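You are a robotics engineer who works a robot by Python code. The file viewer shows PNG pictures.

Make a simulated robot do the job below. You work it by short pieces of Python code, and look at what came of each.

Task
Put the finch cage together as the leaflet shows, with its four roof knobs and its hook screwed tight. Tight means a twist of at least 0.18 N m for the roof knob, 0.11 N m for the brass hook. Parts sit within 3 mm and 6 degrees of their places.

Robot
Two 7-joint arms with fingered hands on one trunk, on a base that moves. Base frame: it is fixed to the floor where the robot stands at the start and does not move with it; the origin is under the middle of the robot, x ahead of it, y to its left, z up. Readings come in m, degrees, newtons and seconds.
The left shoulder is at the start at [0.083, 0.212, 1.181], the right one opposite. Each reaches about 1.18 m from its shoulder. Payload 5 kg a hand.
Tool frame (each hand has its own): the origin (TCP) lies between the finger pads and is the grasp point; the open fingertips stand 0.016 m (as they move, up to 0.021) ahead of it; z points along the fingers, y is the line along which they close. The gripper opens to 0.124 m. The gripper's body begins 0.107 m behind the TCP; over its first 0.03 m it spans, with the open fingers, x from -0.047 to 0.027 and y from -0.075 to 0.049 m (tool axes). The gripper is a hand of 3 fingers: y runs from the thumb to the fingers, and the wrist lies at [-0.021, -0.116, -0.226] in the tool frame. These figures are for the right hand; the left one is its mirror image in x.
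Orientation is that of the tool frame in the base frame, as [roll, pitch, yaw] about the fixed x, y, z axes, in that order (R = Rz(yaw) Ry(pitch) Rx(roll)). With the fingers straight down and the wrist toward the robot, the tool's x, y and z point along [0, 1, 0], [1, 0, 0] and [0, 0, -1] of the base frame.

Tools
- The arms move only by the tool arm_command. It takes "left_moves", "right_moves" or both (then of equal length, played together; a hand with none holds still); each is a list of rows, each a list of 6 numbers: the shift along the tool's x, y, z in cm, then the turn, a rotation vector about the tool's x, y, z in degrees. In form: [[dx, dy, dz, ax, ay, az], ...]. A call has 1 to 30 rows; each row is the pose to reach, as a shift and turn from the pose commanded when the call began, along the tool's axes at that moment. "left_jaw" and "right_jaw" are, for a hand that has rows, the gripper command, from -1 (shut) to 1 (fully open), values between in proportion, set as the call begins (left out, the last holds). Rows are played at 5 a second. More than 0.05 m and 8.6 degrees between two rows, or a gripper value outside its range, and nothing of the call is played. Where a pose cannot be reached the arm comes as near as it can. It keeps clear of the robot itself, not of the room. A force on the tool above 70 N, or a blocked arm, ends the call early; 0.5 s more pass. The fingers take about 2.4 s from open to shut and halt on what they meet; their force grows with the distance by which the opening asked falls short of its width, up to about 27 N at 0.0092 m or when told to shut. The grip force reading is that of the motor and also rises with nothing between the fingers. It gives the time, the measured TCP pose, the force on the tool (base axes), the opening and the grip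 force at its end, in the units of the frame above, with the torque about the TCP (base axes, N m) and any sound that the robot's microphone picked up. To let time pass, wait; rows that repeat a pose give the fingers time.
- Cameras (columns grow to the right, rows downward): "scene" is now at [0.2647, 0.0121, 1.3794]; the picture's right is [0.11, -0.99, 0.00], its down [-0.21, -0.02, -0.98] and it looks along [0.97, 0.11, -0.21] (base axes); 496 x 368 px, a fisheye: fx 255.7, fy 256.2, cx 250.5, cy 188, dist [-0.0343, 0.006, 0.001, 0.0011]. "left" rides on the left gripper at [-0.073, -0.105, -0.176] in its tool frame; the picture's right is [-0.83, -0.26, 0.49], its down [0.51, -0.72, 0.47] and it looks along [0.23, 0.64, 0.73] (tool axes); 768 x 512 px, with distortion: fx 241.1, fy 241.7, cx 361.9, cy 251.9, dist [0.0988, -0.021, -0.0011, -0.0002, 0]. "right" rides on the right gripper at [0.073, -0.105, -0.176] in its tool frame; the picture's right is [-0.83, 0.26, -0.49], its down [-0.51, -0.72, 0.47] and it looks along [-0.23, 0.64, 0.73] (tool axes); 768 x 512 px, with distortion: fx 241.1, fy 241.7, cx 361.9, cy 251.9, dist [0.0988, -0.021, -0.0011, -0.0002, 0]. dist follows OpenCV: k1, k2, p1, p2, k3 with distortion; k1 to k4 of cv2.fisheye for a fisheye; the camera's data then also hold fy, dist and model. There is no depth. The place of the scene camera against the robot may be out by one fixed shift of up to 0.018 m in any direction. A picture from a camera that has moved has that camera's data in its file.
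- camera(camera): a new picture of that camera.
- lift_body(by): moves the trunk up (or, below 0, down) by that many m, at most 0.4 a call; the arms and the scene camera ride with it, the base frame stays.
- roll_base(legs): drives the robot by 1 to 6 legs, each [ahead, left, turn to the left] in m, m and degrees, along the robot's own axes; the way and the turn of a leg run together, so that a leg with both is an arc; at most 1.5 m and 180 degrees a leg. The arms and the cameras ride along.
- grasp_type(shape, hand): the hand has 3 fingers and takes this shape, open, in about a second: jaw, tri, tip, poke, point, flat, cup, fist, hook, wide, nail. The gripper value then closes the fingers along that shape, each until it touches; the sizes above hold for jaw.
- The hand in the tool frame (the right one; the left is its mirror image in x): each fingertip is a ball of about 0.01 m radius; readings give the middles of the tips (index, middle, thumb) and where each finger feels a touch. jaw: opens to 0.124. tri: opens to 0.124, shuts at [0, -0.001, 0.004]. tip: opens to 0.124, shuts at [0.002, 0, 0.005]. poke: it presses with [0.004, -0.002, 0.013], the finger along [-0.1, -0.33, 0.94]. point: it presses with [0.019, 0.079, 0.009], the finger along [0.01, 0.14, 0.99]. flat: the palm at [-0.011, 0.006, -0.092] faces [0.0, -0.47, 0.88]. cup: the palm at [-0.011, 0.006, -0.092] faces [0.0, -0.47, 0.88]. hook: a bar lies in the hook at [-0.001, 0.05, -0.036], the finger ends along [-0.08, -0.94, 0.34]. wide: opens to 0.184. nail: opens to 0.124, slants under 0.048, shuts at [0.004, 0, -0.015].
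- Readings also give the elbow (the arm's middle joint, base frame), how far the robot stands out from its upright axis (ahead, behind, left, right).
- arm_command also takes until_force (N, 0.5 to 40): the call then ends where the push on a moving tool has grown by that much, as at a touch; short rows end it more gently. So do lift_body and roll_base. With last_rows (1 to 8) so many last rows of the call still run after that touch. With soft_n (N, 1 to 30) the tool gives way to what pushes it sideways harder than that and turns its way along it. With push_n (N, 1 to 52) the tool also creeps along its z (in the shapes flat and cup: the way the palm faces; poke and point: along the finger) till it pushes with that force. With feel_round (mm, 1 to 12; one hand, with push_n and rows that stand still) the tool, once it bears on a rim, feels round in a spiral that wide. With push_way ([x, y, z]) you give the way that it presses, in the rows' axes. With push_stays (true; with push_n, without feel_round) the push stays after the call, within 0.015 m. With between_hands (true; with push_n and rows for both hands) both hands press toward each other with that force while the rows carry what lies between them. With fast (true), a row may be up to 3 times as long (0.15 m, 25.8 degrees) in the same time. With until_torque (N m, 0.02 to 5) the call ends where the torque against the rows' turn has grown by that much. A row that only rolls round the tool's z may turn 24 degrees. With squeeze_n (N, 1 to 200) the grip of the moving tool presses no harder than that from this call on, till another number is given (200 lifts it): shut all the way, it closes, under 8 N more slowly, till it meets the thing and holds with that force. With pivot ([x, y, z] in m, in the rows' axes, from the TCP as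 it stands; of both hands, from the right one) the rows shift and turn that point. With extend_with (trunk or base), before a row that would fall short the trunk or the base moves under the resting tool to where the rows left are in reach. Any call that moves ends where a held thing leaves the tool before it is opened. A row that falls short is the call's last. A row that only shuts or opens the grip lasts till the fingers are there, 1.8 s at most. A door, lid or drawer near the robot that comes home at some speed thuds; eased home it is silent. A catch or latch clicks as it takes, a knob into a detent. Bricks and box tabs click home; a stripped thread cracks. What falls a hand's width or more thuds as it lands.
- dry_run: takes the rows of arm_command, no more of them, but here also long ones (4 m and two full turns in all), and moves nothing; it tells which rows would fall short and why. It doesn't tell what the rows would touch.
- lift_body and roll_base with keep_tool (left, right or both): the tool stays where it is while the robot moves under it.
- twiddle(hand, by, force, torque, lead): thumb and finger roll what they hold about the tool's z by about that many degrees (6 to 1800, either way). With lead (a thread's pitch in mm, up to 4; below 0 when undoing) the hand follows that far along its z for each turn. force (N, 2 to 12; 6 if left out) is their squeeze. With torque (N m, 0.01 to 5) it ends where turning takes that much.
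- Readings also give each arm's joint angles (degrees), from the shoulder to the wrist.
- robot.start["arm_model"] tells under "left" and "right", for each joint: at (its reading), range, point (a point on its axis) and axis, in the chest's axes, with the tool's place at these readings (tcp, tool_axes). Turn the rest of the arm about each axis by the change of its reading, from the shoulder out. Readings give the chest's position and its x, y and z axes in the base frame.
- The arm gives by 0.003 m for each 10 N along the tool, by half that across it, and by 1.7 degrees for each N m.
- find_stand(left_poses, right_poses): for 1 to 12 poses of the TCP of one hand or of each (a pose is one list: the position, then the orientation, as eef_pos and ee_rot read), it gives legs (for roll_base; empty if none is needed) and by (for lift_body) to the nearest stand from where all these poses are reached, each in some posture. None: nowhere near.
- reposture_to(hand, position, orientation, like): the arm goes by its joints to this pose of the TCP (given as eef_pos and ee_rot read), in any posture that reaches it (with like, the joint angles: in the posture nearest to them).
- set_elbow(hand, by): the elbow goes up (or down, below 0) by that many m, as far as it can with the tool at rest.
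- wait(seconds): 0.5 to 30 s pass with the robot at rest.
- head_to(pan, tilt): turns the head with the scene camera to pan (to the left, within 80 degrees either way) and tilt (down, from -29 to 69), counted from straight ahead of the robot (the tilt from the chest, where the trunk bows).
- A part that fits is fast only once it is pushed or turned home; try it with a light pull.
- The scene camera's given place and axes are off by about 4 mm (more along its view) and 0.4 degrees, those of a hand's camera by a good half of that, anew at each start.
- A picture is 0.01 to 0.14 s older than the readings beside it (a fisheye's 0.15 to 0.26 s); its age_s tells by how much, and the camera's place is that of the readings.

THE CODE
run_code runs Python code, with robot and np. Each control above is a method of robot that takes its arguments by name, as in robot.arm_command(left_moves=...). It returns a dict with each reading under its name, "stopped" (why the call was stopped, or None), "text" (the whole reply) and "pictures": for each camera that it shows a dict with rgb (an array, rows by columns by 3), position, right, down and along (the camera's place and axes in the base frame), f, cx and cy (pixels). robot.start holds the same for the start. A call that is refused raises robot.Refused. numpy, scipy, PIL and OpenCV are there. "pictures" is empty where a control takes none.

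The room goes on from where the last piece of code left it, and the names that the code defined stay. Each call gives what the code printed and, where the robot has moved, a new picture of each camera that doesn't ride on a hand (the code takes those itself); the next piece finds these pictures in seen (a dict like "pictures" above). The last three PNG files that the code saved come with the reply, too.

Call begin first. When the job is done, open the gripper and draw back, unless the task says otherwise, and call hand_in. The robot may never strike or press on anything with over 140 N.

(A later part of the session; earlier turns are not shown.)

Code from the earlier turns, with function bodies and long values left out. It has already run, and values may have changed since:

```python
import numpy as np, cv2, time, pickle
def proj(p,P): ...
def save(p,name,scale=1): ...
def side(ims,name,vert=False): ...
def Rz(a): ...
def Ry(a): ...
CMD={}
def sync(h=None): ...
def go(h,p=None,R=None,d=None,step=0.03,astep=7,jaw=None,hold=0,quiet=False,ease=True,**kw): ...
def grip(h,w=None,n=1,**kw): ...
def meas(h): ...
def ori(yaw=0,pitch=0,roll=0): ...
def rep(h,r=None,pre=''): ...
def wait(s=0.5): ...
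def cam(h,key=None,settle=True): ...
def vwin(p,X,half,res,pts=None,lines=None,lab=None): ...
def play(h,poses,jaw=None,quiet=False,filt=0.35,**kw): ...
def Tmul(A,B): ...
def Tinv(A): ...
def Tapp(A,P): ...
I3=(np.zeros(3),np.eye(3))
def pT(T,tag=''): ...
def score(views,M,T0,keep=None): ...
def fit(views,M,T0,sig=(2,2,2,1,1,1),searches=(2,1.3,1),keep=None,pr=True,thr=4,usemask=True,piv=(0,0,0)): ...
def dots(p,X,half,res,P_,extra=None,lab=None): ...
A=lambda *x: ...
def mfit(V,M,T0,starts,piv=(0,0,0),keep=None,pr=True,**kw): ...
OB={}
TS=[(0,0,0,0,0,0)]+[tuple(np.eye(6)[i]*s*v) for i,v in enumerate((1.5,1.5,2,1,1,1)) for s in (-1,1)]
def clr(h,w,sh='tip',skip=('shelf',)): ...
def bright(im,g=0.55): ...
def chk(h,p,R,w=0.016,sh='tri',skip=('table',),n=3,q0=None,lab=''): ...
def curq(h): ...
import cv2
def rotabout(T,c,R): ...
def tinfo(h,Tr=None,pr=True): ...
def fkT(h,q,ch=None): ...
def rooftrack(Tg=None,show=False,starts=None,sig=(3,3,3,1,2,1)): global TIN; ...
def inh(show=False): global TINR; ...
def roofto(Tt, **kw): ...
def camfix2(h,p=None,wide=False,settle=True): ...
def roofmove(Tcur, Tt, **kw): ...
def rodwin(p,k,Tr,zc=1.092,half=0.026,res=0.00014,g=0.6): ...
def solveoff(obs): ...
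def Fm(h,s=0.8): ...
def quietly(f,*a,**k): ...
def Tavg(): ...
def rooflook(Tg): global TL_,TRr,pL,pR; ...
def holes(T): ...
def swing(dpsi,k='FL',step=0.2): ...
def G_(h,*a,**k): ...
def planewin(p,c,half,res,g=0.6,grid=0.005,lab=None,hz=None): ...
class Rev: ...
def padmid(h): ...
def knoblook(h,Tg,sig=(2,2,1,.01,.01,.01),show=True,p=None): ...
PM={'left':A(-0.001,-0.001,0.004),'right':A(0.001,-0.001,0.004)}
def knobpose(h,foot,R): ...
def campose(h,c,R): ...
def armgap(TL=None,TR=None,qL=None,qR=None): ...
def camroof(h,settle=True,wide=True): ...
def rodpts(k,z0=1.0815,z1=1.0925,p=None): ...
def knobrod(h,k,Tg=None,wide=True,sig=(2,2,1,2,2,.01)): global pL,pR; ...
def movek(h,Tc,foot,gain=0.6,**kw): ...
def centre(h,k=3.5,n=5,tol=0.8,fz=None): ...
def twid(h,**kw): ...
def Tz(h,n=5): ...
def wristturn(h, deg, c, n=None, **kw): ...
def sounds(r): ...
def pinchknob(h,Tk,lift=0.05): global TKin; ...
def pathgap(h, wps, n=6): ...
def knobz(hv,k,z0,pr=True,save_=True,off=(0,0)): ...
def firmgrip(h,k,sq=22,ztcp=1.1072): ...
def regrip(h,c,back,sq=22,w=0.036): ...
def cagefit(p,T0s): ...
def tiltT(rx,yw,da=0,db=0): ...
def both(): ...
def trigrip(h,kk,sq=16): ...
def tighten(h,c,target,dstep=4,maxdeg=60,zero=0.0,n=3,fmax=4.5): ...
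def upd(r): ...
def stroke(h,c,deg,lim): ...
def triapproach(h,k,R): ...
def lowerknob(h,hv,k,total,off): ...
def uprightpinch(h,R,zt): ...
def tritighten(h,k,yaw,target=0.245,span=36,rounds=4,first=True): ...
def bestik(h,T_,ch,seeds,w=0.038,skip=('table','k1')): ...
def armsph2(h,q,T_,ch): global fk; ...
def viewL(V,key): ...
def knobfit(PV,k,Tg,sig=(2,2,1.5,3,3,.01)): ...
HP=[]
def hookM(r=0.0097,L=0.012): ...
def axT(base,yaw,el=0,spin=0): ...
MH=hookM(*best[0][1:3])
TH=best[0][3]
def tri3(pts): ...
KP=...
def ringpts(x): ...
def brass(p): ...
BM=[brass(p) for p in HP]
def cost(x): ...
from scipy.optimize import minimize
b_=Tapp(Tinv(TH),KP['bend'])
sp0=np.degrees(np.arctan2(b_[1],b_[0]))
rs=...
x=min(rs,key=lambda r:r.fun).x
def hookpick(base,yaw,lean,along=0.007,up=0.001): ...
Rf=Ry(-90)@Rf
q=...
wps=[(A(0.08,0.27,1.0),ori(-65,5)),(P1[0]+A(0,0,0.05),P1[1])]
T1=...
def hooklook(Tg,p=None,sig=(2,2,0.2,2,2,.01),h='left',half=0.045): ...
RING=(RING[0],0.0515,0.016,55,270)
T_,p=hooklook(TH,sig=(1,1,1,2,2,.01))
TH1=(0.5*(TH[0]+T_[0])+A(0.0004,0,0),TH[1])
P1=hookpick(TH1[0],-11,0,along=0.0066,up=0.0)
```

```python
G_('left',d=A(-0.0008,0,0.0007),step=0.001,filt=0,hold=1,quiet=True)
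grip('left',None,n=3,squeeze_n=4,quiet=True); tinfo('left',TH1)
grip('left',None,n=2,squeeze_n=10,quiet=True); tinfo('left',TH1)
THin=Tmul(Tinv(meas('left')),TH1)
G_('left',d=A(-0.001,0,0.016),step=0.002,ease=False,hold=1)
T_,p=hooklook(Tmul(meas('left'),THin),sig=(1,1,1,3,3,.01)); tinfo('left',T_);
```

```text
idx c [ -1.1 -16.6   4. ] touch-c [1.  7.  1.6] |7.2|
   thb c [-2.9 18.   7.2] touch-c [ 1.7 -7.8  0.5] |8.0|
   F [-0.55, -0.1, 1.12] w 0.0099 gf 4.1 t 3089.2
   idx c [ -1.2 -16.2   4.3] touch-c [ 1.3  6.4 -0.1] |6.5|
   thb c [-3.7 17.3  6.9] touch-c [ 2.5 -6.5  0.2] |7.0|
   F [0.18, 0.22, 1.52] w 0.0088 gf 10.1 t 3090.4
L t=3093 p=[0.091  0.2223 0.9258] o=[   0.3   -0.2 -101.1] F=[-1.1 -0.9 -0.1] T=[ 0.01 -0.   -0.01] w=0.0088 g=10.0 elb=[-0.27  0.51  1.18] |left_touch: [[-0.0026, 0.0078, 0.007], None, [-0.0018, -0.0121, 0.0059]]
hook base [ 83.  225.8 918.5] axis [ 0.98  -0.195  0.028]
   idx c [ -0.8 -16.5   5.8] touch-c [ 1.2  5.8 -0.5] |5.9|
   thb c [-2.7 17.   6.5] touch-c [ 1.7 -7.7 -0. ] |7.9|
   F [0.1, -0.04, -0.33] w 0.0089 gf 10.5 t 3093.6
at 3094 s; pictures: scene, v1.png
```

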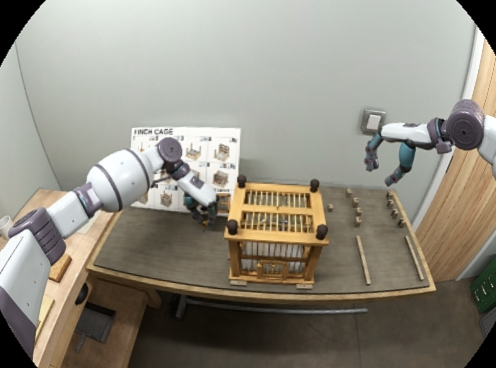

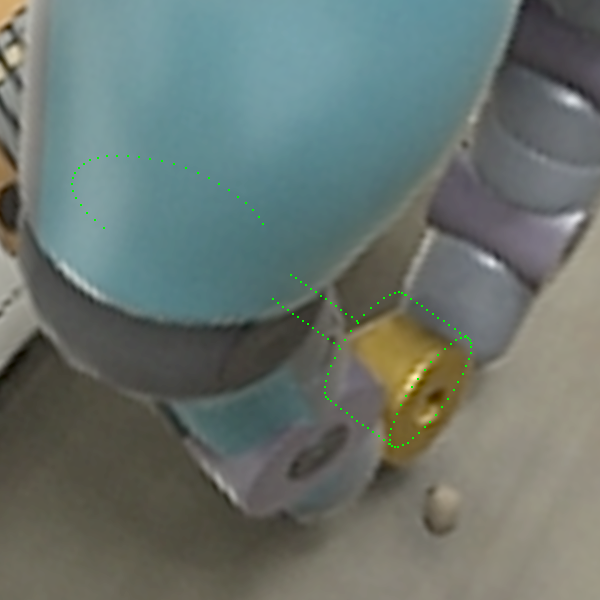

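```python
def hookwide(PV,Tg,pr=True):
    res=[]
    for dx in (-0.003,0,0.003):
        for dy in (-0.002,0,0.002):
            for ry in (-12,0,12):
                T0=Tmul(Tg,rotabout((A(dx,dy,0),np.eye(3)),A(0,0,0.006),Ry(ry)))
                T_=fit([(p,I3) for p in PV],MH,T0,sig=(1.5,1.5,1.5,5,5,.01),searches=(2,1.3,1,1),piv=(0,0,0.006),pr=False); res.append((score([(p,I3) for p in PV],MH,T_),T_))
    res.sort(key=lambda x:-x[0])
    if pr:
        for s,T_ in res[:3]: print(round(s,1),np.round(T_[0]*1000,1),np.round(T_[1][:,2],3))
    return res[0][1]
p=cam('left'); T_=hookwide([p],Tmul(meas('left'),THin)); o,r=tinfo('left',T_); print(r['left_touch'])
pS=cam('scene',None,False)
side([bright(dots(p,Tapp(T_,(0,0,0.012)),0.03,0.0001,MH.pts(T_,p)),0.7),vwin(pS,Tapp(T_,(0,0,0.03)),0.08,0.00027)[0]],'v1.png')
```

```text
9.3 [ 83.5 223.1 915.1] [ 0.982 -0.185  0.024]
9.1 [ 84.2 222.9 914.8] [ 0.984 -0.161  0.08 ]
8.9 [ 84.6 226.7 917.2] [ 0.977 -0.129  0.172]
   idx c [ -3.8 -14.4   4.8] touch-c [ 1.2  6.3 -0.9] |6.5|
   thb c [-6.2 19.6  6.2] touch-c [ 2.5 -7.9 -0.9] |8.3|
   F [0.27, -0.13, -0.23] w 0.0088 gf 9.9 t 3094.6
[[-0.0036, 0.0085, 0.0077], None, [-0.0024, -0.0113, 0.0065]]
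at 3095 s; pictures: scene, v1.png
```

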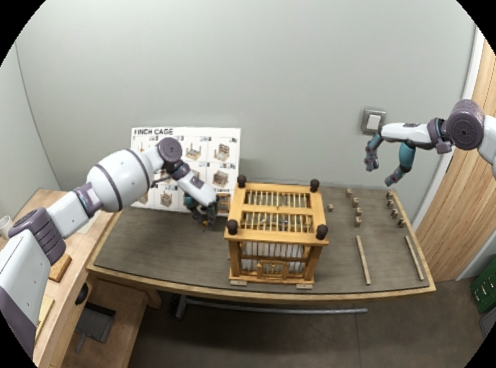

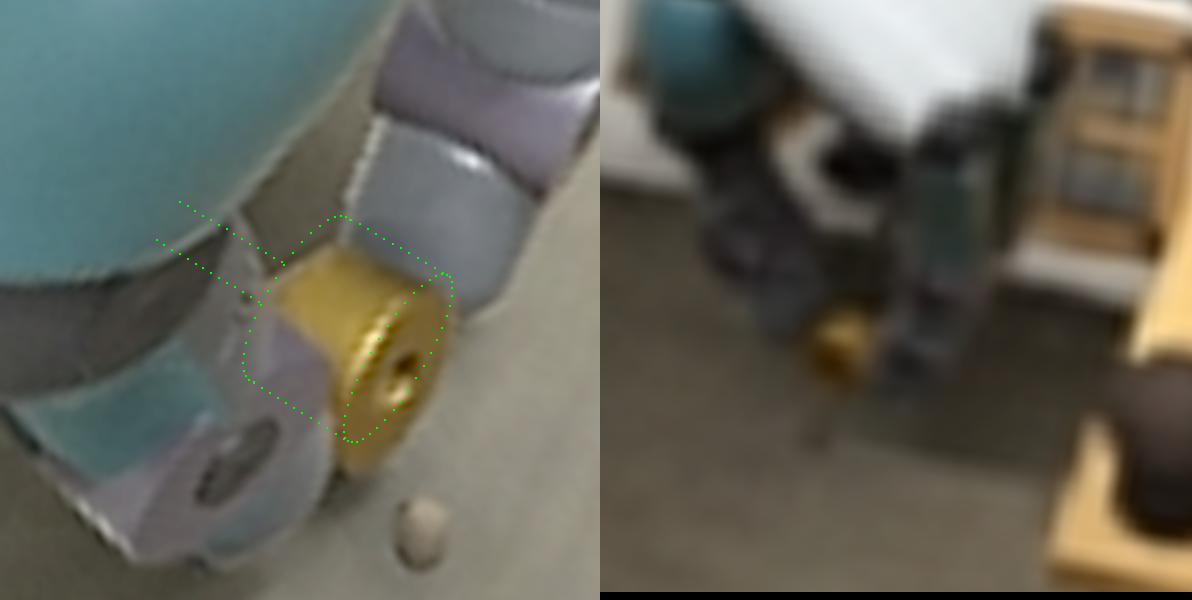

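```python
p0,R0=CMD['left']
ps=[(p0+A(-0.002*i,0.007*i,-0.0004*i),R0) for i in range(1,6)]
ps+=[(p0+A(-0.01-0.0115*i,0.035+0.0035*i,-0.002-0.0004*i),Rz(1.5*i)@R0) for i in range(1,11)]
r=play('left',ps)
if not r['stopped']:
    r=go('left',d=A(0,0,-0.012),step=0.001,ease=False,filt=0,until_force=1.5)
sync('left'); tinfo('left')
p=cam('left'); bright(vwin(p,meas('left')[0],0.06,0.0002)[0],0.7).save('v1.png')
```

```text
L t=3098 p=[-0.0333  0.2927  0.9214] o=[  0.1   0.  -86.2] F=[-0.4 -0.5 -0.5] T=[ 0.02 -0.02 -0.02] w=0.0088 g=10.0 elb=[-0.4   0.62  1.21] |left_touch: [[-0.0034, 0.0078, 0.0069], None, [-0.0019, -0.011, 0.0054]]
L t=3101 p=[-0.0354  0.2939  0.9092] o=[  0.   -0.1 -85.7] F=[-0.4  0.5  0.2] T=[-0.02  0.   -0.02] w=0.0096 g=10.3 elb=[-0.41  0.62  1.21] STOP:stopped in row 12 (left hand): the force on the tool changed by as much as was asked; the commanded pose now lies on the row's line, as far along as the tool got |left_touch: [[-0.0027, 0.0081, 0.0071], None, [-0.0006, -0.0116, 0.0059]] |stopped in row 12 (left hand): the force on the tool changed by as much as was asked; the commanded pose now lies on the row's line, as far along as the tool got
   idx c [-37.7 279.7 902.7] touch-c [ 0.2  6.  -0.5] |6.1|
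   thb c [-36.7 312.7 904.4] touch-c [-1.  -6.7 -1.3] |6.9|
   F [-0.02, 0.35, 0.59] w 0.0096 gf 10.3 t 3101.7
at 3102 s; pictures: scene, v1.png
```

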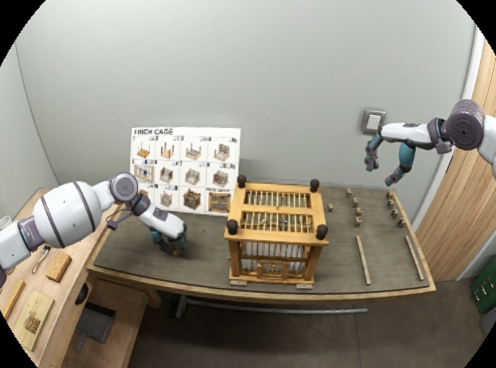

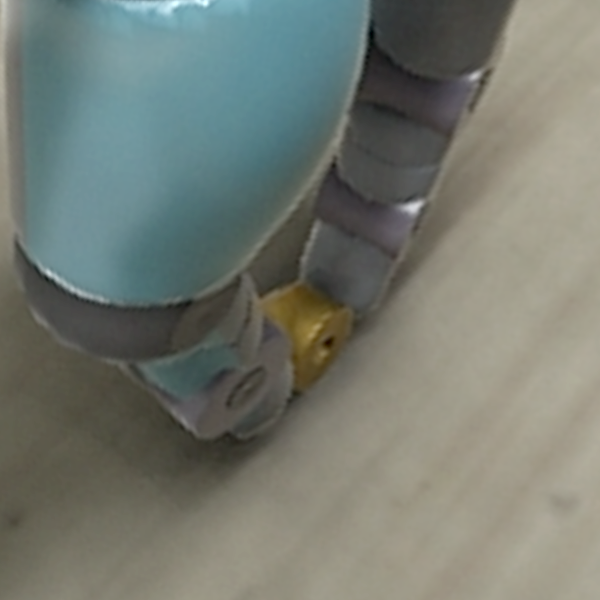

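```python
G_('left',d=A(0,0,0.0005),step=0.001,filt=0,quiet=True)
grip('left',0.034,n=2,quiet=True); wait(1)
G_('left',d=A(0,0,0.05),step=0.008,quiet=True)
HP=[]
for V in ((A(0.03,0.34,0.97),ori(-45,5)),(A(0.05,0.39,0.96),ori(-5,15))):
    G_('left',*V,step=0.015,astep=6,hold=1,quiet=True); HP.append(cam('left'))
Tg=Tmul(axT((-0.0435,0.2955,0.9015),4),(A(0,0,0),np.eye(3)))
TH2=hookwide(HP,Tg)
side([bright(dots(p,Tapp(TH2,(0,0,0.035)),0.045,0.00016,np.vstack([MH.pts(TH2,p),Tapp(TH2,ringpts(RING))])),0.7) for p in HP],'v1.png')
```

```text
9.9 [-42.8 299.  903.9] [ 0.978  0.034 -0.208]
9.8 [-42.6 298.4 901.6] [ 0.987  0.039 -0.155]
9.1 [-43.3 298.5 902.1] [ 0.996  0.063 -0.061]
at 3113 s; pictures: scene, v1.png
```

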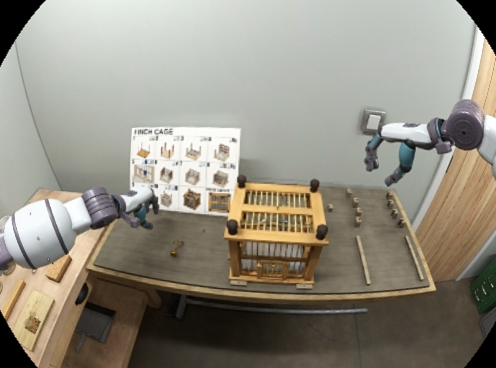

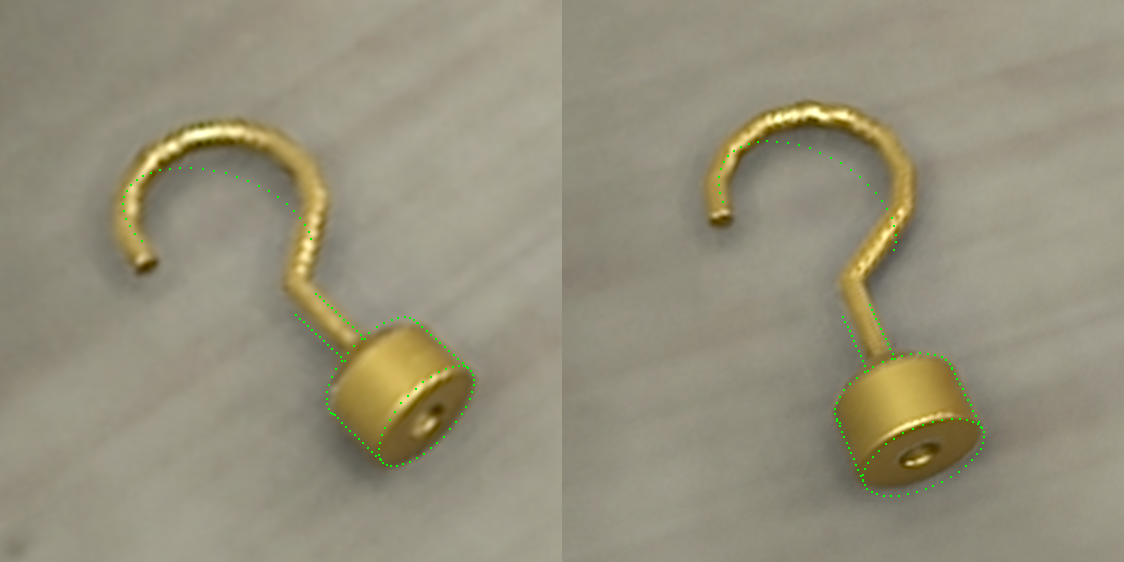

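```python
class HookM:
    def __init__(s,zc=0.0515,rr=0.016,rw=0.002,zs=0.031,a0=55,a1=272):
        s.rev=Rev([(0.0095,0),(0.0095,0.012),(0.002,0.0121),(0.002,0.013)],[0],[(0.0095,0),(0.0095,0.012)]); s.rw=rw
        t=np.radians(np.arange(a0,a1,5.0)); ring=np.stack([rr*np.sin(t),0*t,zc-rr*np.cos(t)],1); dr=np.stack([np.cos(t),0*t,np.sin(t)],1)
        st=np.array([(0,0,z) for z in np.arange(0.014,zs-0.001,0.0014)]); d=ring[0]-A(0,0,zs); L=np.linalg.norm(d); d/=L
        dg=np.array([A(0,0,zs)+d*u for u in np.arange(0.002,L-0.001,0.0014)])
        s.C=np.vstack([st,dg,ring]); s.Tn=np.vstack([np.tile((0,0,1.),(len(st),1)),np.tile(d,(len(dg),1)),dr])
    def visible(s,T,p):
        v1=s.rev.visible(T,p); v=Tapp(Tinv(T),p['position']); d=v-s.C; d/=np.linalg.norm(d,axis=1)[:,None]
        n=np.cross(s.Tn,d); nn=np.linalg.norm(n,axis=1); n/=nn[:,None]+1e-9
        P=np.vstack([s.C+s.rw*n,s.C-s.rw*n]); d2=np.vstack([d,d])
        X=P[:,None,:]+d2[:,None,:]*np.arange(0.0008,0.08,0.001)[None,:,None]
        v2=~s.rev.inside(X).any(1)&(np.tile(nn,2)>0.35)
        s.P=np.vstack([s.rev.P,P]); s.D=np.vstack([s.rev.D,s.Tn,s.Tn]); return np.concatenate([v1,v2])
    def pts(s,T,p):
        v=s.visible(T,p); return Tapp(T,s.P[v])
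V=[(p,I3) for p in HP]; res=[]
for zc in (0.0495,0.0505,0.0515):
  for rr in (0.015,0.016):
    M=HookM(zc,rr)
    for yw in (0,2):
        T_=fit(V,M,axT((-0.0435,0.2985,0.903),yw,-8,-90),sig=(2,2,2,3,3,5),searches=(3,2,1.3,1),piv=(0,0,0.02),pr=False); res.append((score(V,M,T_),zc,rr,T_))
res.sort(key=lambda x:-x[0])
for s,zc,rr,T_ in res[:4]: print(round(s,1),zc,rr,np.round(T_[0]*1000,1),np.round(T_[1][:,2],3),np.round(T_[1][:,0],2))
MHF=HookM(*res[0][1:3]); TH2=res[0][3]
side([bright(dots(p,Tapp(TH2,(0,0,0.035)),0.045,0.00016,MHF.pts(TH2,p)),0.7) for p in HP],'v1.png')
```

```text
11.7 0.0515 0.016 [-43.2 299.6 904.5] [ 0.99  -0.004 -0.144] [-0.02 -0.99 -0.14]
11.7 0.0515 0.016 [-43.2 299.4 904.1] [ 0.99   0.006 -0.139] [-0.01 -0.99 -0.11]
11.7 0.0505 0.016 [-43.  299.2 903.2] [ 0.989  0.007 -0.149] [ 0.01 -1.    0.04]
11.6 0.0495 0.016 [-43.  299.2 903.5] [ 0.991  0.019 -0.132] [ 0.02 -1.   -0.02]
at 3113 s; pictures: v1.png
```

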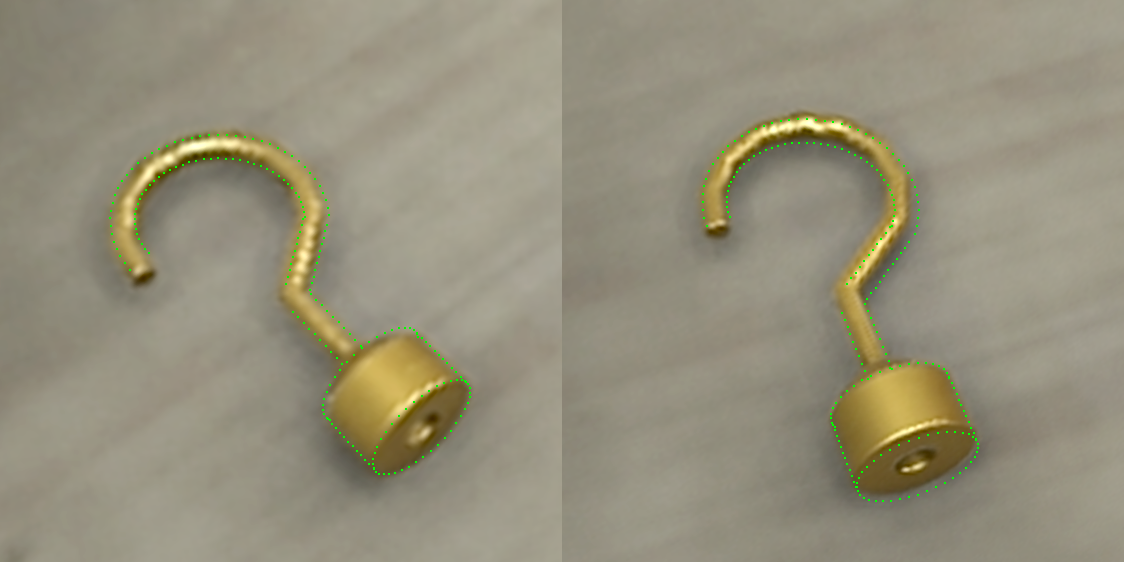

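```python
MHF=HookM(0.0505,0.016); TH2=res[2][3]
OB.pop('hook',None)
P2=hookpick(TH2[0],0.5,44,along=0.0066,up=-0.001)
wps=[(A(-0.02,0.31,0.99),ori(-60,5)),(P2[0]+A(0.01,0,0.06),hookpick(TH2[0],0.5,15)[1]),(P2[0]+A(0.003,0,0.03),P2[1])]
g=pathgap('left',wps)
for T1 in wps: G_('left',*T1,step=0.015,astep=5,quiet=True)
grip('left',0.032,quiet=True); print(curq('left'),clr('left',0.032,skip=('table',)))
def hookfull(PV,Tg,show=True,half=0.04,starts=TS,sig=(1.5,1.5,1.5,3,3,4),c=0.025):
    V=[(p,I3) for p in PV]
    T_=mfit(V,MHF,Tg,starts,sig=sig,piv=(0,0,0.01),pr=False)
    print('hook sc %.1f base'%score(V,MHF,T_),np.round(T_[0]*1000,1),'axis',np.round(T_[1][:,2],3),'bend',np.round(T_[1][:,0],2))
    if show: side([bright(dots(p,Tapp(T_,(0,0,c)),half,half/290,MHF.pts(T_,p)),0.7) for p in PV],'v1.png')
    return T_
p=cam('left'); T_=hookfull([p],TH2,sig=(1.5,0.3,1.5,1,1,1))
```

```text
gap 0.484 room (0.029, 32, 'table') q [ 81.  43. -85.  61. 130. -98. -60.]
[  74.1   42.3  -72.    61.7  122.  -102.7  -56.3] [(0.03, 0, 'leaf4'), (0.035, 0, 'leaf3'), (0.037, 0, 'leaf5')]
hook sc 1.2 base [-41.  299.2 902.9] axis [ 0.989  0.007 -0.149] bend [ 0.01 -1.    0.04]
at 3122 s; pictures: scene, v1.png
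```

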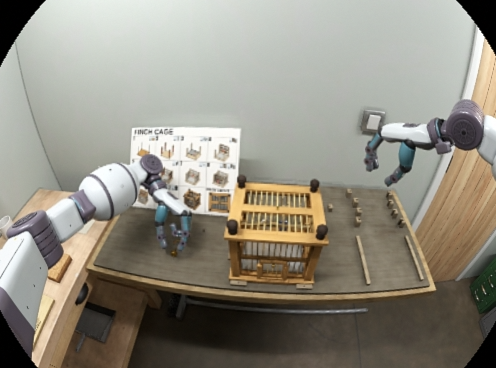

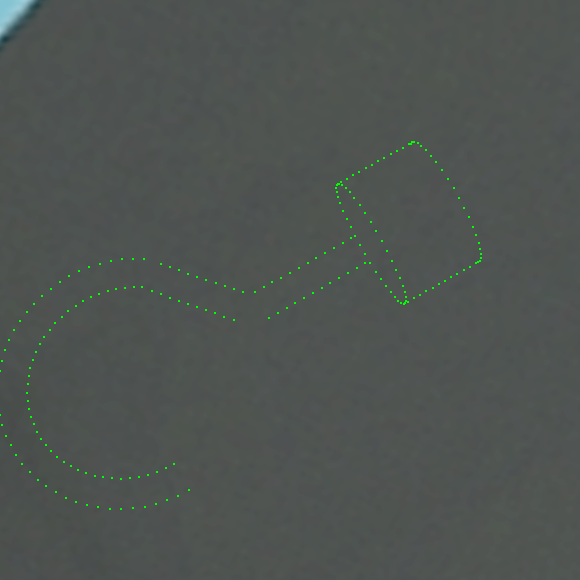

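```python
G_('left',P2[0]+A(0.0008,0,0.004),P2[1],step=0.003,hold=1,until_force=2)
p=cam('left'); T_=hookfull([p],TH2,sig=(1.5,0.3,1.5,.3,.3,.3),half=0.03,c=0.01); tinfo('left',T_); print(clr('left',0.032,skip=('table',)))
```

```text
L t=3125 p=[-0.0315  0.2981  0.9092] o=[-44.    0.1 -89.7] F=[ 0.9 -0.3 -0.3] T=[-0.03  0.02  0.01] w=0.0313 g=0.1 elb=[-0.28  0.5   1.17]
hook sc 0.0 base [-43.  299.2 903.2] axis [ 0.989  0.007 -0.149] bend [ 0.01 -1.    0.04]
   idx c [27.  -3.   7.3]
   thb c [-25.5  -5.6   8.1]
   F [0.08, 0.2, 0.29] w 0.0313 gf 0.1 t 3126.1
[(0.019, 0, 'leaf3'), (0.023, 0, 'leaf4'), (0.028, 0, 'leaf2')]
at 3126 s; pictures: scene, v1.png
```

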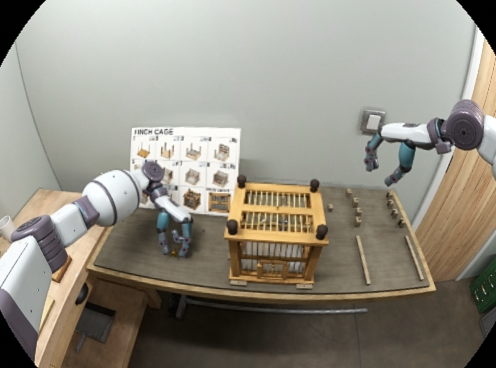

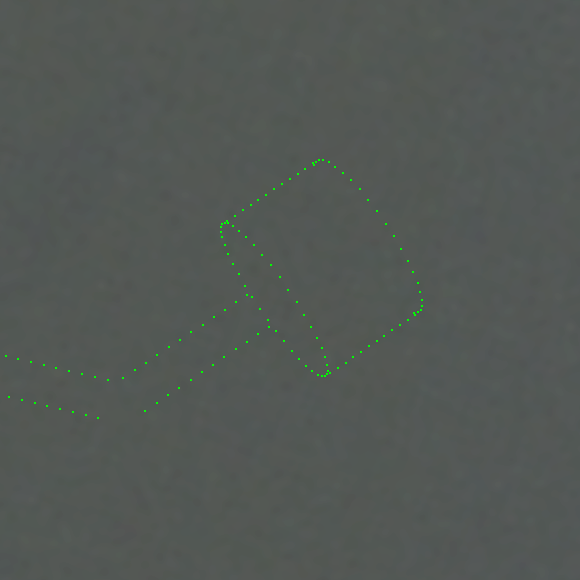

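```python
save(p,'v1.png',1.2); pS=cam('scene'); vwin(pS,A(0.0,0.3,0.96),0.2,0.0005)[0].save('v2.png'); print(curq('left'),p['position'],meas('left')[0])
```

```text
[  72.5   41.3  -72.    59.8  120.8 -102.   -58.2] [0.037  0.402  1.0828] [-0.0315  0.2982  0.9093]
at 3127 s; pictures: scene, v1.png, v2.png
```

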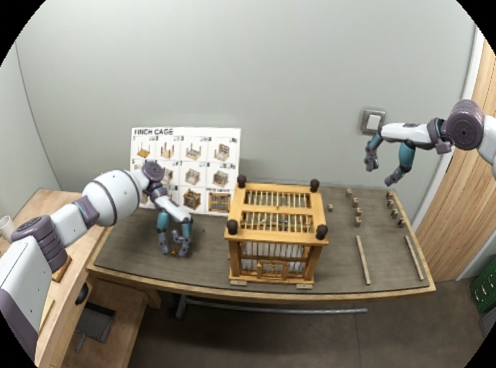

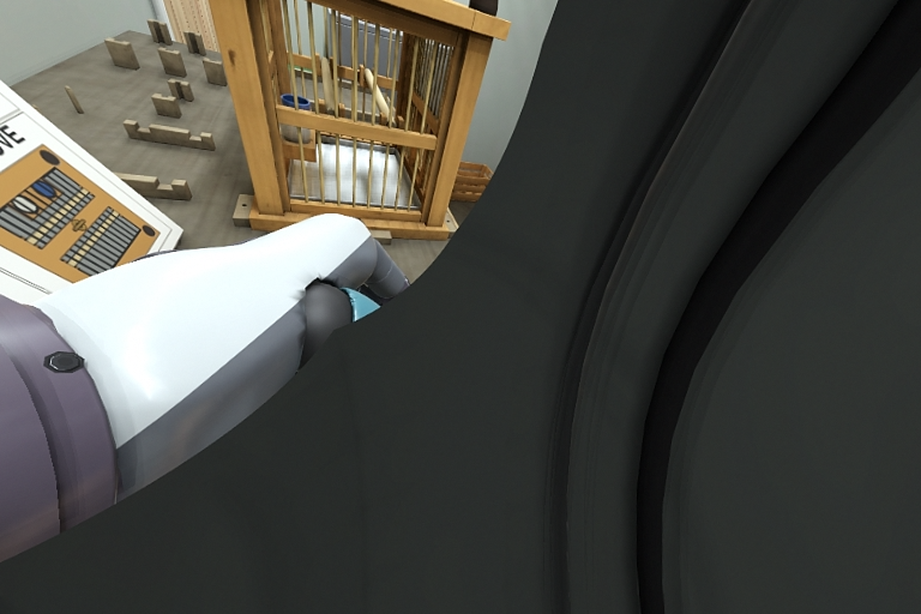

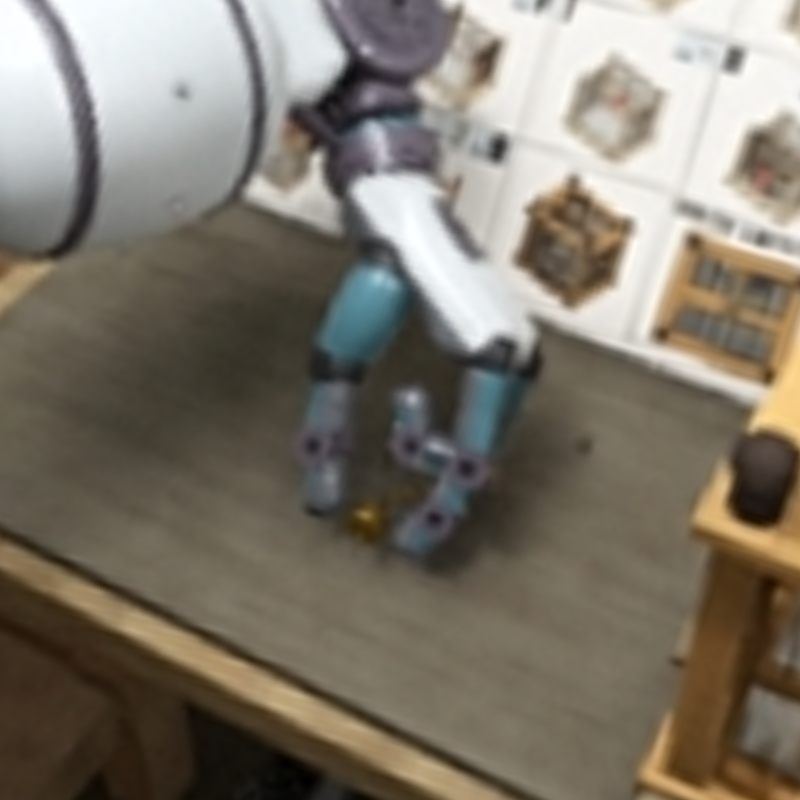

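```python
G_('left',d=A(0,0,0.004),step=0.002,quiet=True)
r=upd(robot.set_elbow(hand='left',by=0.12)); sync('left'); print(r['stopped'],curq('left'),clr('left',0.032,skip=('table',))); rep('left')
p=cam('left'); save(p,'v2.png',1.0); T_=hookfull([p],TH2,sig=(1.5,0.3,1.5,.3,.3,.3),half=0.03,c=0.01); tinfo('left',T_);
```

```text
None [  96.6   39.1 -121.8   60.   153.   -88.5  -72.4] [(0.02, 0, 'leaf3'), (0.023, 0, 'leaf4'), (0.031, 0, 'leaf2')]
L t=3130 p=[-0.0314  0.2978  0.9125] o=[-44.    0.1 -89.7] F=[0.5 0.  0.3] T=[0.   0.   0.02] w=0.0313 g=0.0 elb=[-0.23  0.49  1.29]
hook sc 8.4 base [-43.5 300.5 901.7] axis [ 0.989  0.006 -0.149] bend [ 0.01 -1.    0.04]
   idx c [29.  -8.1  7.6]
   thb c [-23.5 -10.7   8.3]
   F [0.4, -0.38, 0.17] w 0.0313 gf 0.2 t 3131.3
at 3131 s; pictures: scene, v2.png, v1.png
```

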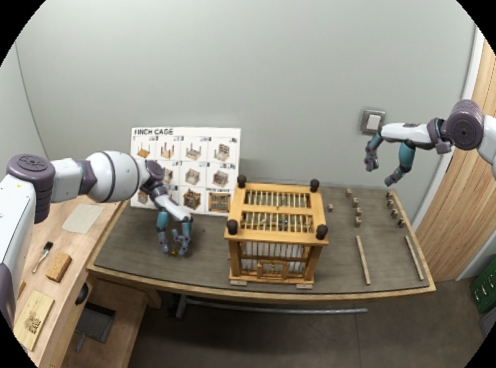

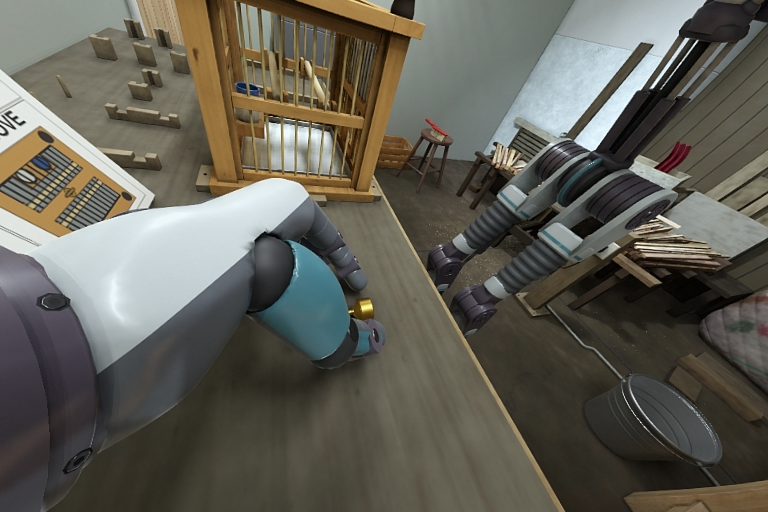

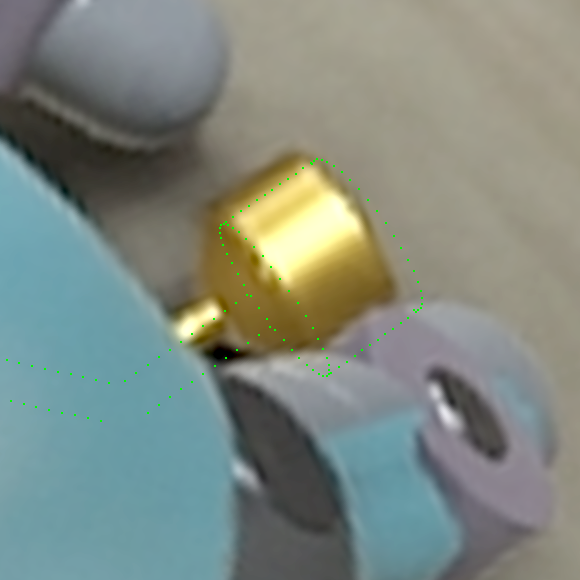

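```python
V=[(p,I3)]; res=[]
MS=Rev([(0.0095,0),(0.0095,0.012),(0.002,0.0121),(0.002,0.013)],[0],[(0.0095,0)])
for da in (0,0.001,0.002,0.003):
    for db in (-0.002,-0.001,0,0.001):
        T1=fit(V,MS,(TH2[0]+A(da,db,0),TH2[1]),sig=(1.5,0.1,1.5,.1,.1,.1),searches=(1.5,1,1),piv=(0,0,0.006),pr=False); res.append((score(V,MS,T1),T1))
res.sort(key=lambda x:-x[0])
for s,T1 in res[:4]: print(round(s,1),np.round(T1[0]*1000,1))
T_=res[0][1]; bright(dots(p,Tapp(T_,(0,0,0.01)),0.03,0.0001,MHF.pts(T_,p)),0.7).save('v1.png'); tinfo('left',T_);
```

```text
10.9 [-40.8 301.4 903.1]
10.9 [-40.9 301.3 903. ]
10.8 [-40.8 301.5 903.3]
10.3 [-40.8 298.3 903.3]
   idx c [29.9 -6.2  5.1]
   thb c [-22.7  -8.8   5.9]
   F [0.02, -0.07, -0.2] w 0.0313 gf 0.1 t 3131.8
at 3132 s; pictures: scene, v1.png
```

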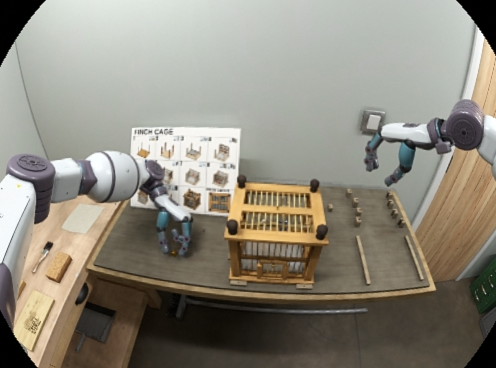

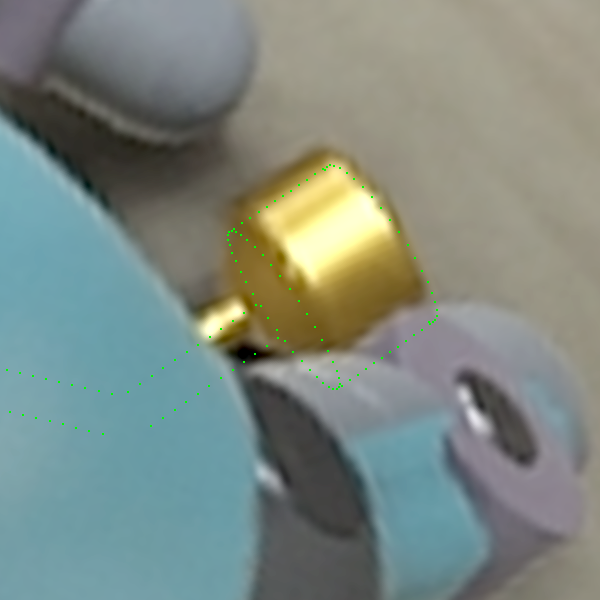

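```python
TH3=res[3][1]
r=go('left',d=A(0.0002,0.0004,-0.011),step=0.0007,ease=False,filt=0,until_force=2); sync('left'); tinfo('left',TH3)
grip('left',None,n=3,squeeze_n=4,quiet=True); tinfo('left',TH3)
grip('left',None,n=2,squeeze_n=10,quiet=True); o,r=tinfo('left',TH3); print(r['left_fingertips'],r['left_touch'])
THin=Tmul(Tinv(meas('left')),TH3)
G_('left',d=A(0,0,0.012),step=0.002,ease=False,hold=1)
for i in range(3):
    o,r=tinfo('left',Tmul(meas('left'),THin)); wait(3)
p=cam('left'); T_=Tmul(meas('left'),THin); bright(dots(p,Tapp(T_,(0,0,0.01)),0.03,0.0001,MHF.pts(T_,p)),0.7).save('v1.png')
```

```text
L t=3134 p=[-0.0318  0.2981  0.9085] o=[-44.    0.1 -89.7] F=[-0.6 -0.3  1. ] T=[ 0.05  0.03 -0.02] w=0.031 g=0.1 elb=[-0.24  0.5   1.27] STOP:stopped in row 7 (left hand): the force on the tool changed by as much as was asked; the commanded pose now lies on the row's line, as far along as the tool got |left_touch: [None, None, [0.0073, -0.0294, 0.0147]] |stopped in row 7 (left hand): the force on the tool changed by as much as was asked; the commanded pose now lies on the row's line, as far along as the tool got
   idx c [26.  -1.8  4.9]
   thb c [-26.9  -4.2   6.2] touch-c [-2.7 13.3 -1.2] |13.6|
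   F [0.0, -0.02, 1.57] w 0.031 gf 0.1 t 3134.3
   idx c [15.8 -2.1  2.5] touch-c [-7.8  1.1  1.5] |8.0|
   thb c [-19.5  -5.1   5.6] touch-c [ 8.6  2.3 -0.4] |8.9|
   F [-0.14, -0.04, 0.54] w 0.0139 gf 2.9 t 3136.4
   idx c [15.9 -3.2  3.3] touch-c [-7.9  2.3  0.2] |8.2|
   thb c [-19.8  -4.7   5.1] touch-c [6.2 2.8 0.4] |6.8|
   F [0.13, -0.06, 0.58] w 0.0133 gf 4.6 t 3137.6
[[-0.0024, 0.0156, 0.005], [0.0123, -0.0036, -0.0675], [-0.001, -0.0201, 0.0039]] [[-0.0007, 0.0078, 0.007], None, [0.0008, -0.0138, 0.0057]]
L t=3139 p=[-0.0314  0.2989  0.9201] o=[-44.    0.1 -89.7] F=[-0.3  0.   0.5] T=[0.   0.02 0.03] w=0.0132 g=4.4 elb=[-0.25  0.51  1.26] |left_touch: [[-0.0021, 0.0081, 0.0069], None, [-0.0015, -0.0108, 0.0053]]
   idx c [15.8 -3.2  3.4] touch-c [-8.1  1.4 -1.2] |8.3|
   thb c [-19.9  -4.7   5.2] touch-c [ 9.   0.4 -0.8] |9.0|
   F [0.26, -0.03, -0.47] w 0.0132 gf 4.3 t 3139.7
   idx c [16.2 -2.7  1.8] touch-c [-7.9  1.8  0.6] |8.1|
   thb c [-18.6  -5.1   4.6] touch-c [8.2 1.3 0.3] |8.3|
   F [0.07, 0.1, -0.23] w 0.0116 gf 4.7 t 3143.2
   idx c [16.2 -2.7  1.8] touch-c [-7.7  1.   1. ] |7.9|
   thb c [-18.5  -4.    5.4] touch-c [ 8.   0.9 -0.9] |8.1|
   F [-0.11, -0.12, -0.36] w 0.0132 gf 4.6 t 3146.7
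at 3150 s; pictures: scene, v1.png
```

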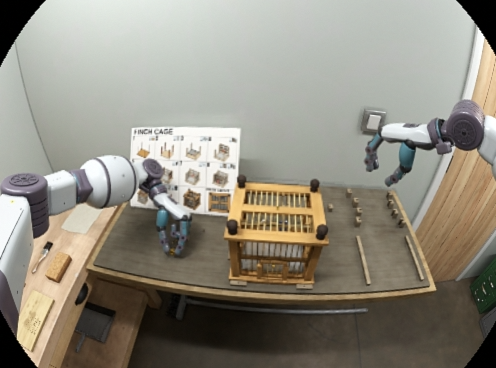

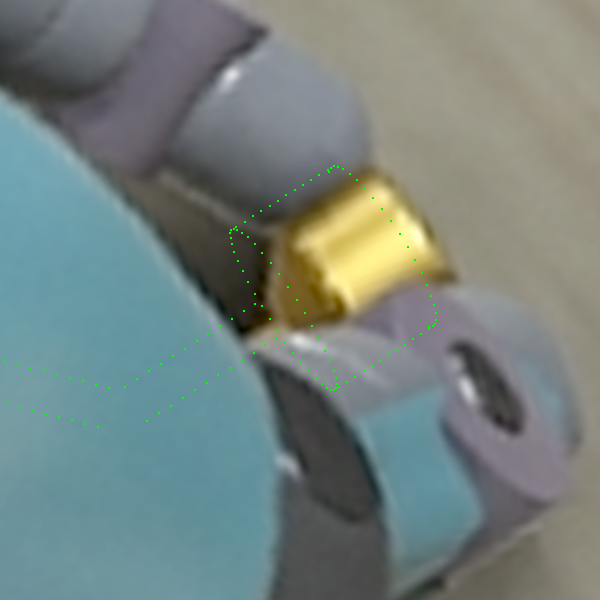

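```python
def touchinfo(h):
    r=robot.wait(seconds=0.5); upd(r); ft=np.array(r[h+'_fingertips']); t=r.get(h+'_touch')
    print('  t',r['time'],'tips',np.round(ft[[0,2]]*1000,1).tolist(),'touch',t,'w',r[h+'_gripper_width'],'gf',r[h+'_grip_force'],'q',np.round(curq(h))); return t
G_('left',d=A(0,0,0.012),step=0.003,quiet=True)
c=Tapp(CMD['left'],A(-0.001,-0.002,0.006)); T0=CMD['left']
for ang in (33,66,98):
    T1=rotabout(T0,c,Ry(-ang)); G_('left',*T1,step=0.01,astep=3,quiet=True); t=touchinfo('left')
    assert t and t[0] and t[2]
print(clr('left',0.015,skip=()))
p=cam('left'); save(p,'v2.png',1.0)
Tg=Tmul(meas('left'),THin); bright(dots(p,Tapp(Tg,(0,0,0.025)),0.05,0.00017,MHF.pts(Tg,p)),0.7).save('v1.png'); pT(Tg)
```

```text
t 3155.1 tips [[-2.0, 16.5, 5.1], [-1.0, -19.3, 3.2]] touch [[-0.0018, 0.0093, 0.0067], None, [-0.0012, -0.01, 0.0054]] w 0.0146 gf 4.6 q [  96.   58. -105.   90.  128.  -62.  -71.]
  t 3159.3 tips [[-3.1, 14.7, 5.6], [-1.2, -19.8, 4.1]] touch [[-0.0021, 0.0079, 0.0066], None, [-0.0008, -0.0112, 0.005]] w 0.0145 gf 4.6 q [  94.   72. -105.  111.  107.  -32.  -76.]
  t 3163.3 tips [[-3.1, 15.2, 5.5], [-0.2, -19.3, 3.1]] touch [[-0.0011, 0.0076, 0.0068], None, [0.0001, -0.012, 0.0047]] w 0.0126 gf 4.3 q [ 60.  78. -80. 120.  40.  -5. -39.]
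[(0.027, 42, 'table'), (0.028, 32, 'table'), (0.028, 41, 'table')]
 [-35.3 298.3 924.6] [ -0.55  -0.6  -91.98]
at 3164 s; pictures: scene, v2.png, v1.png
```

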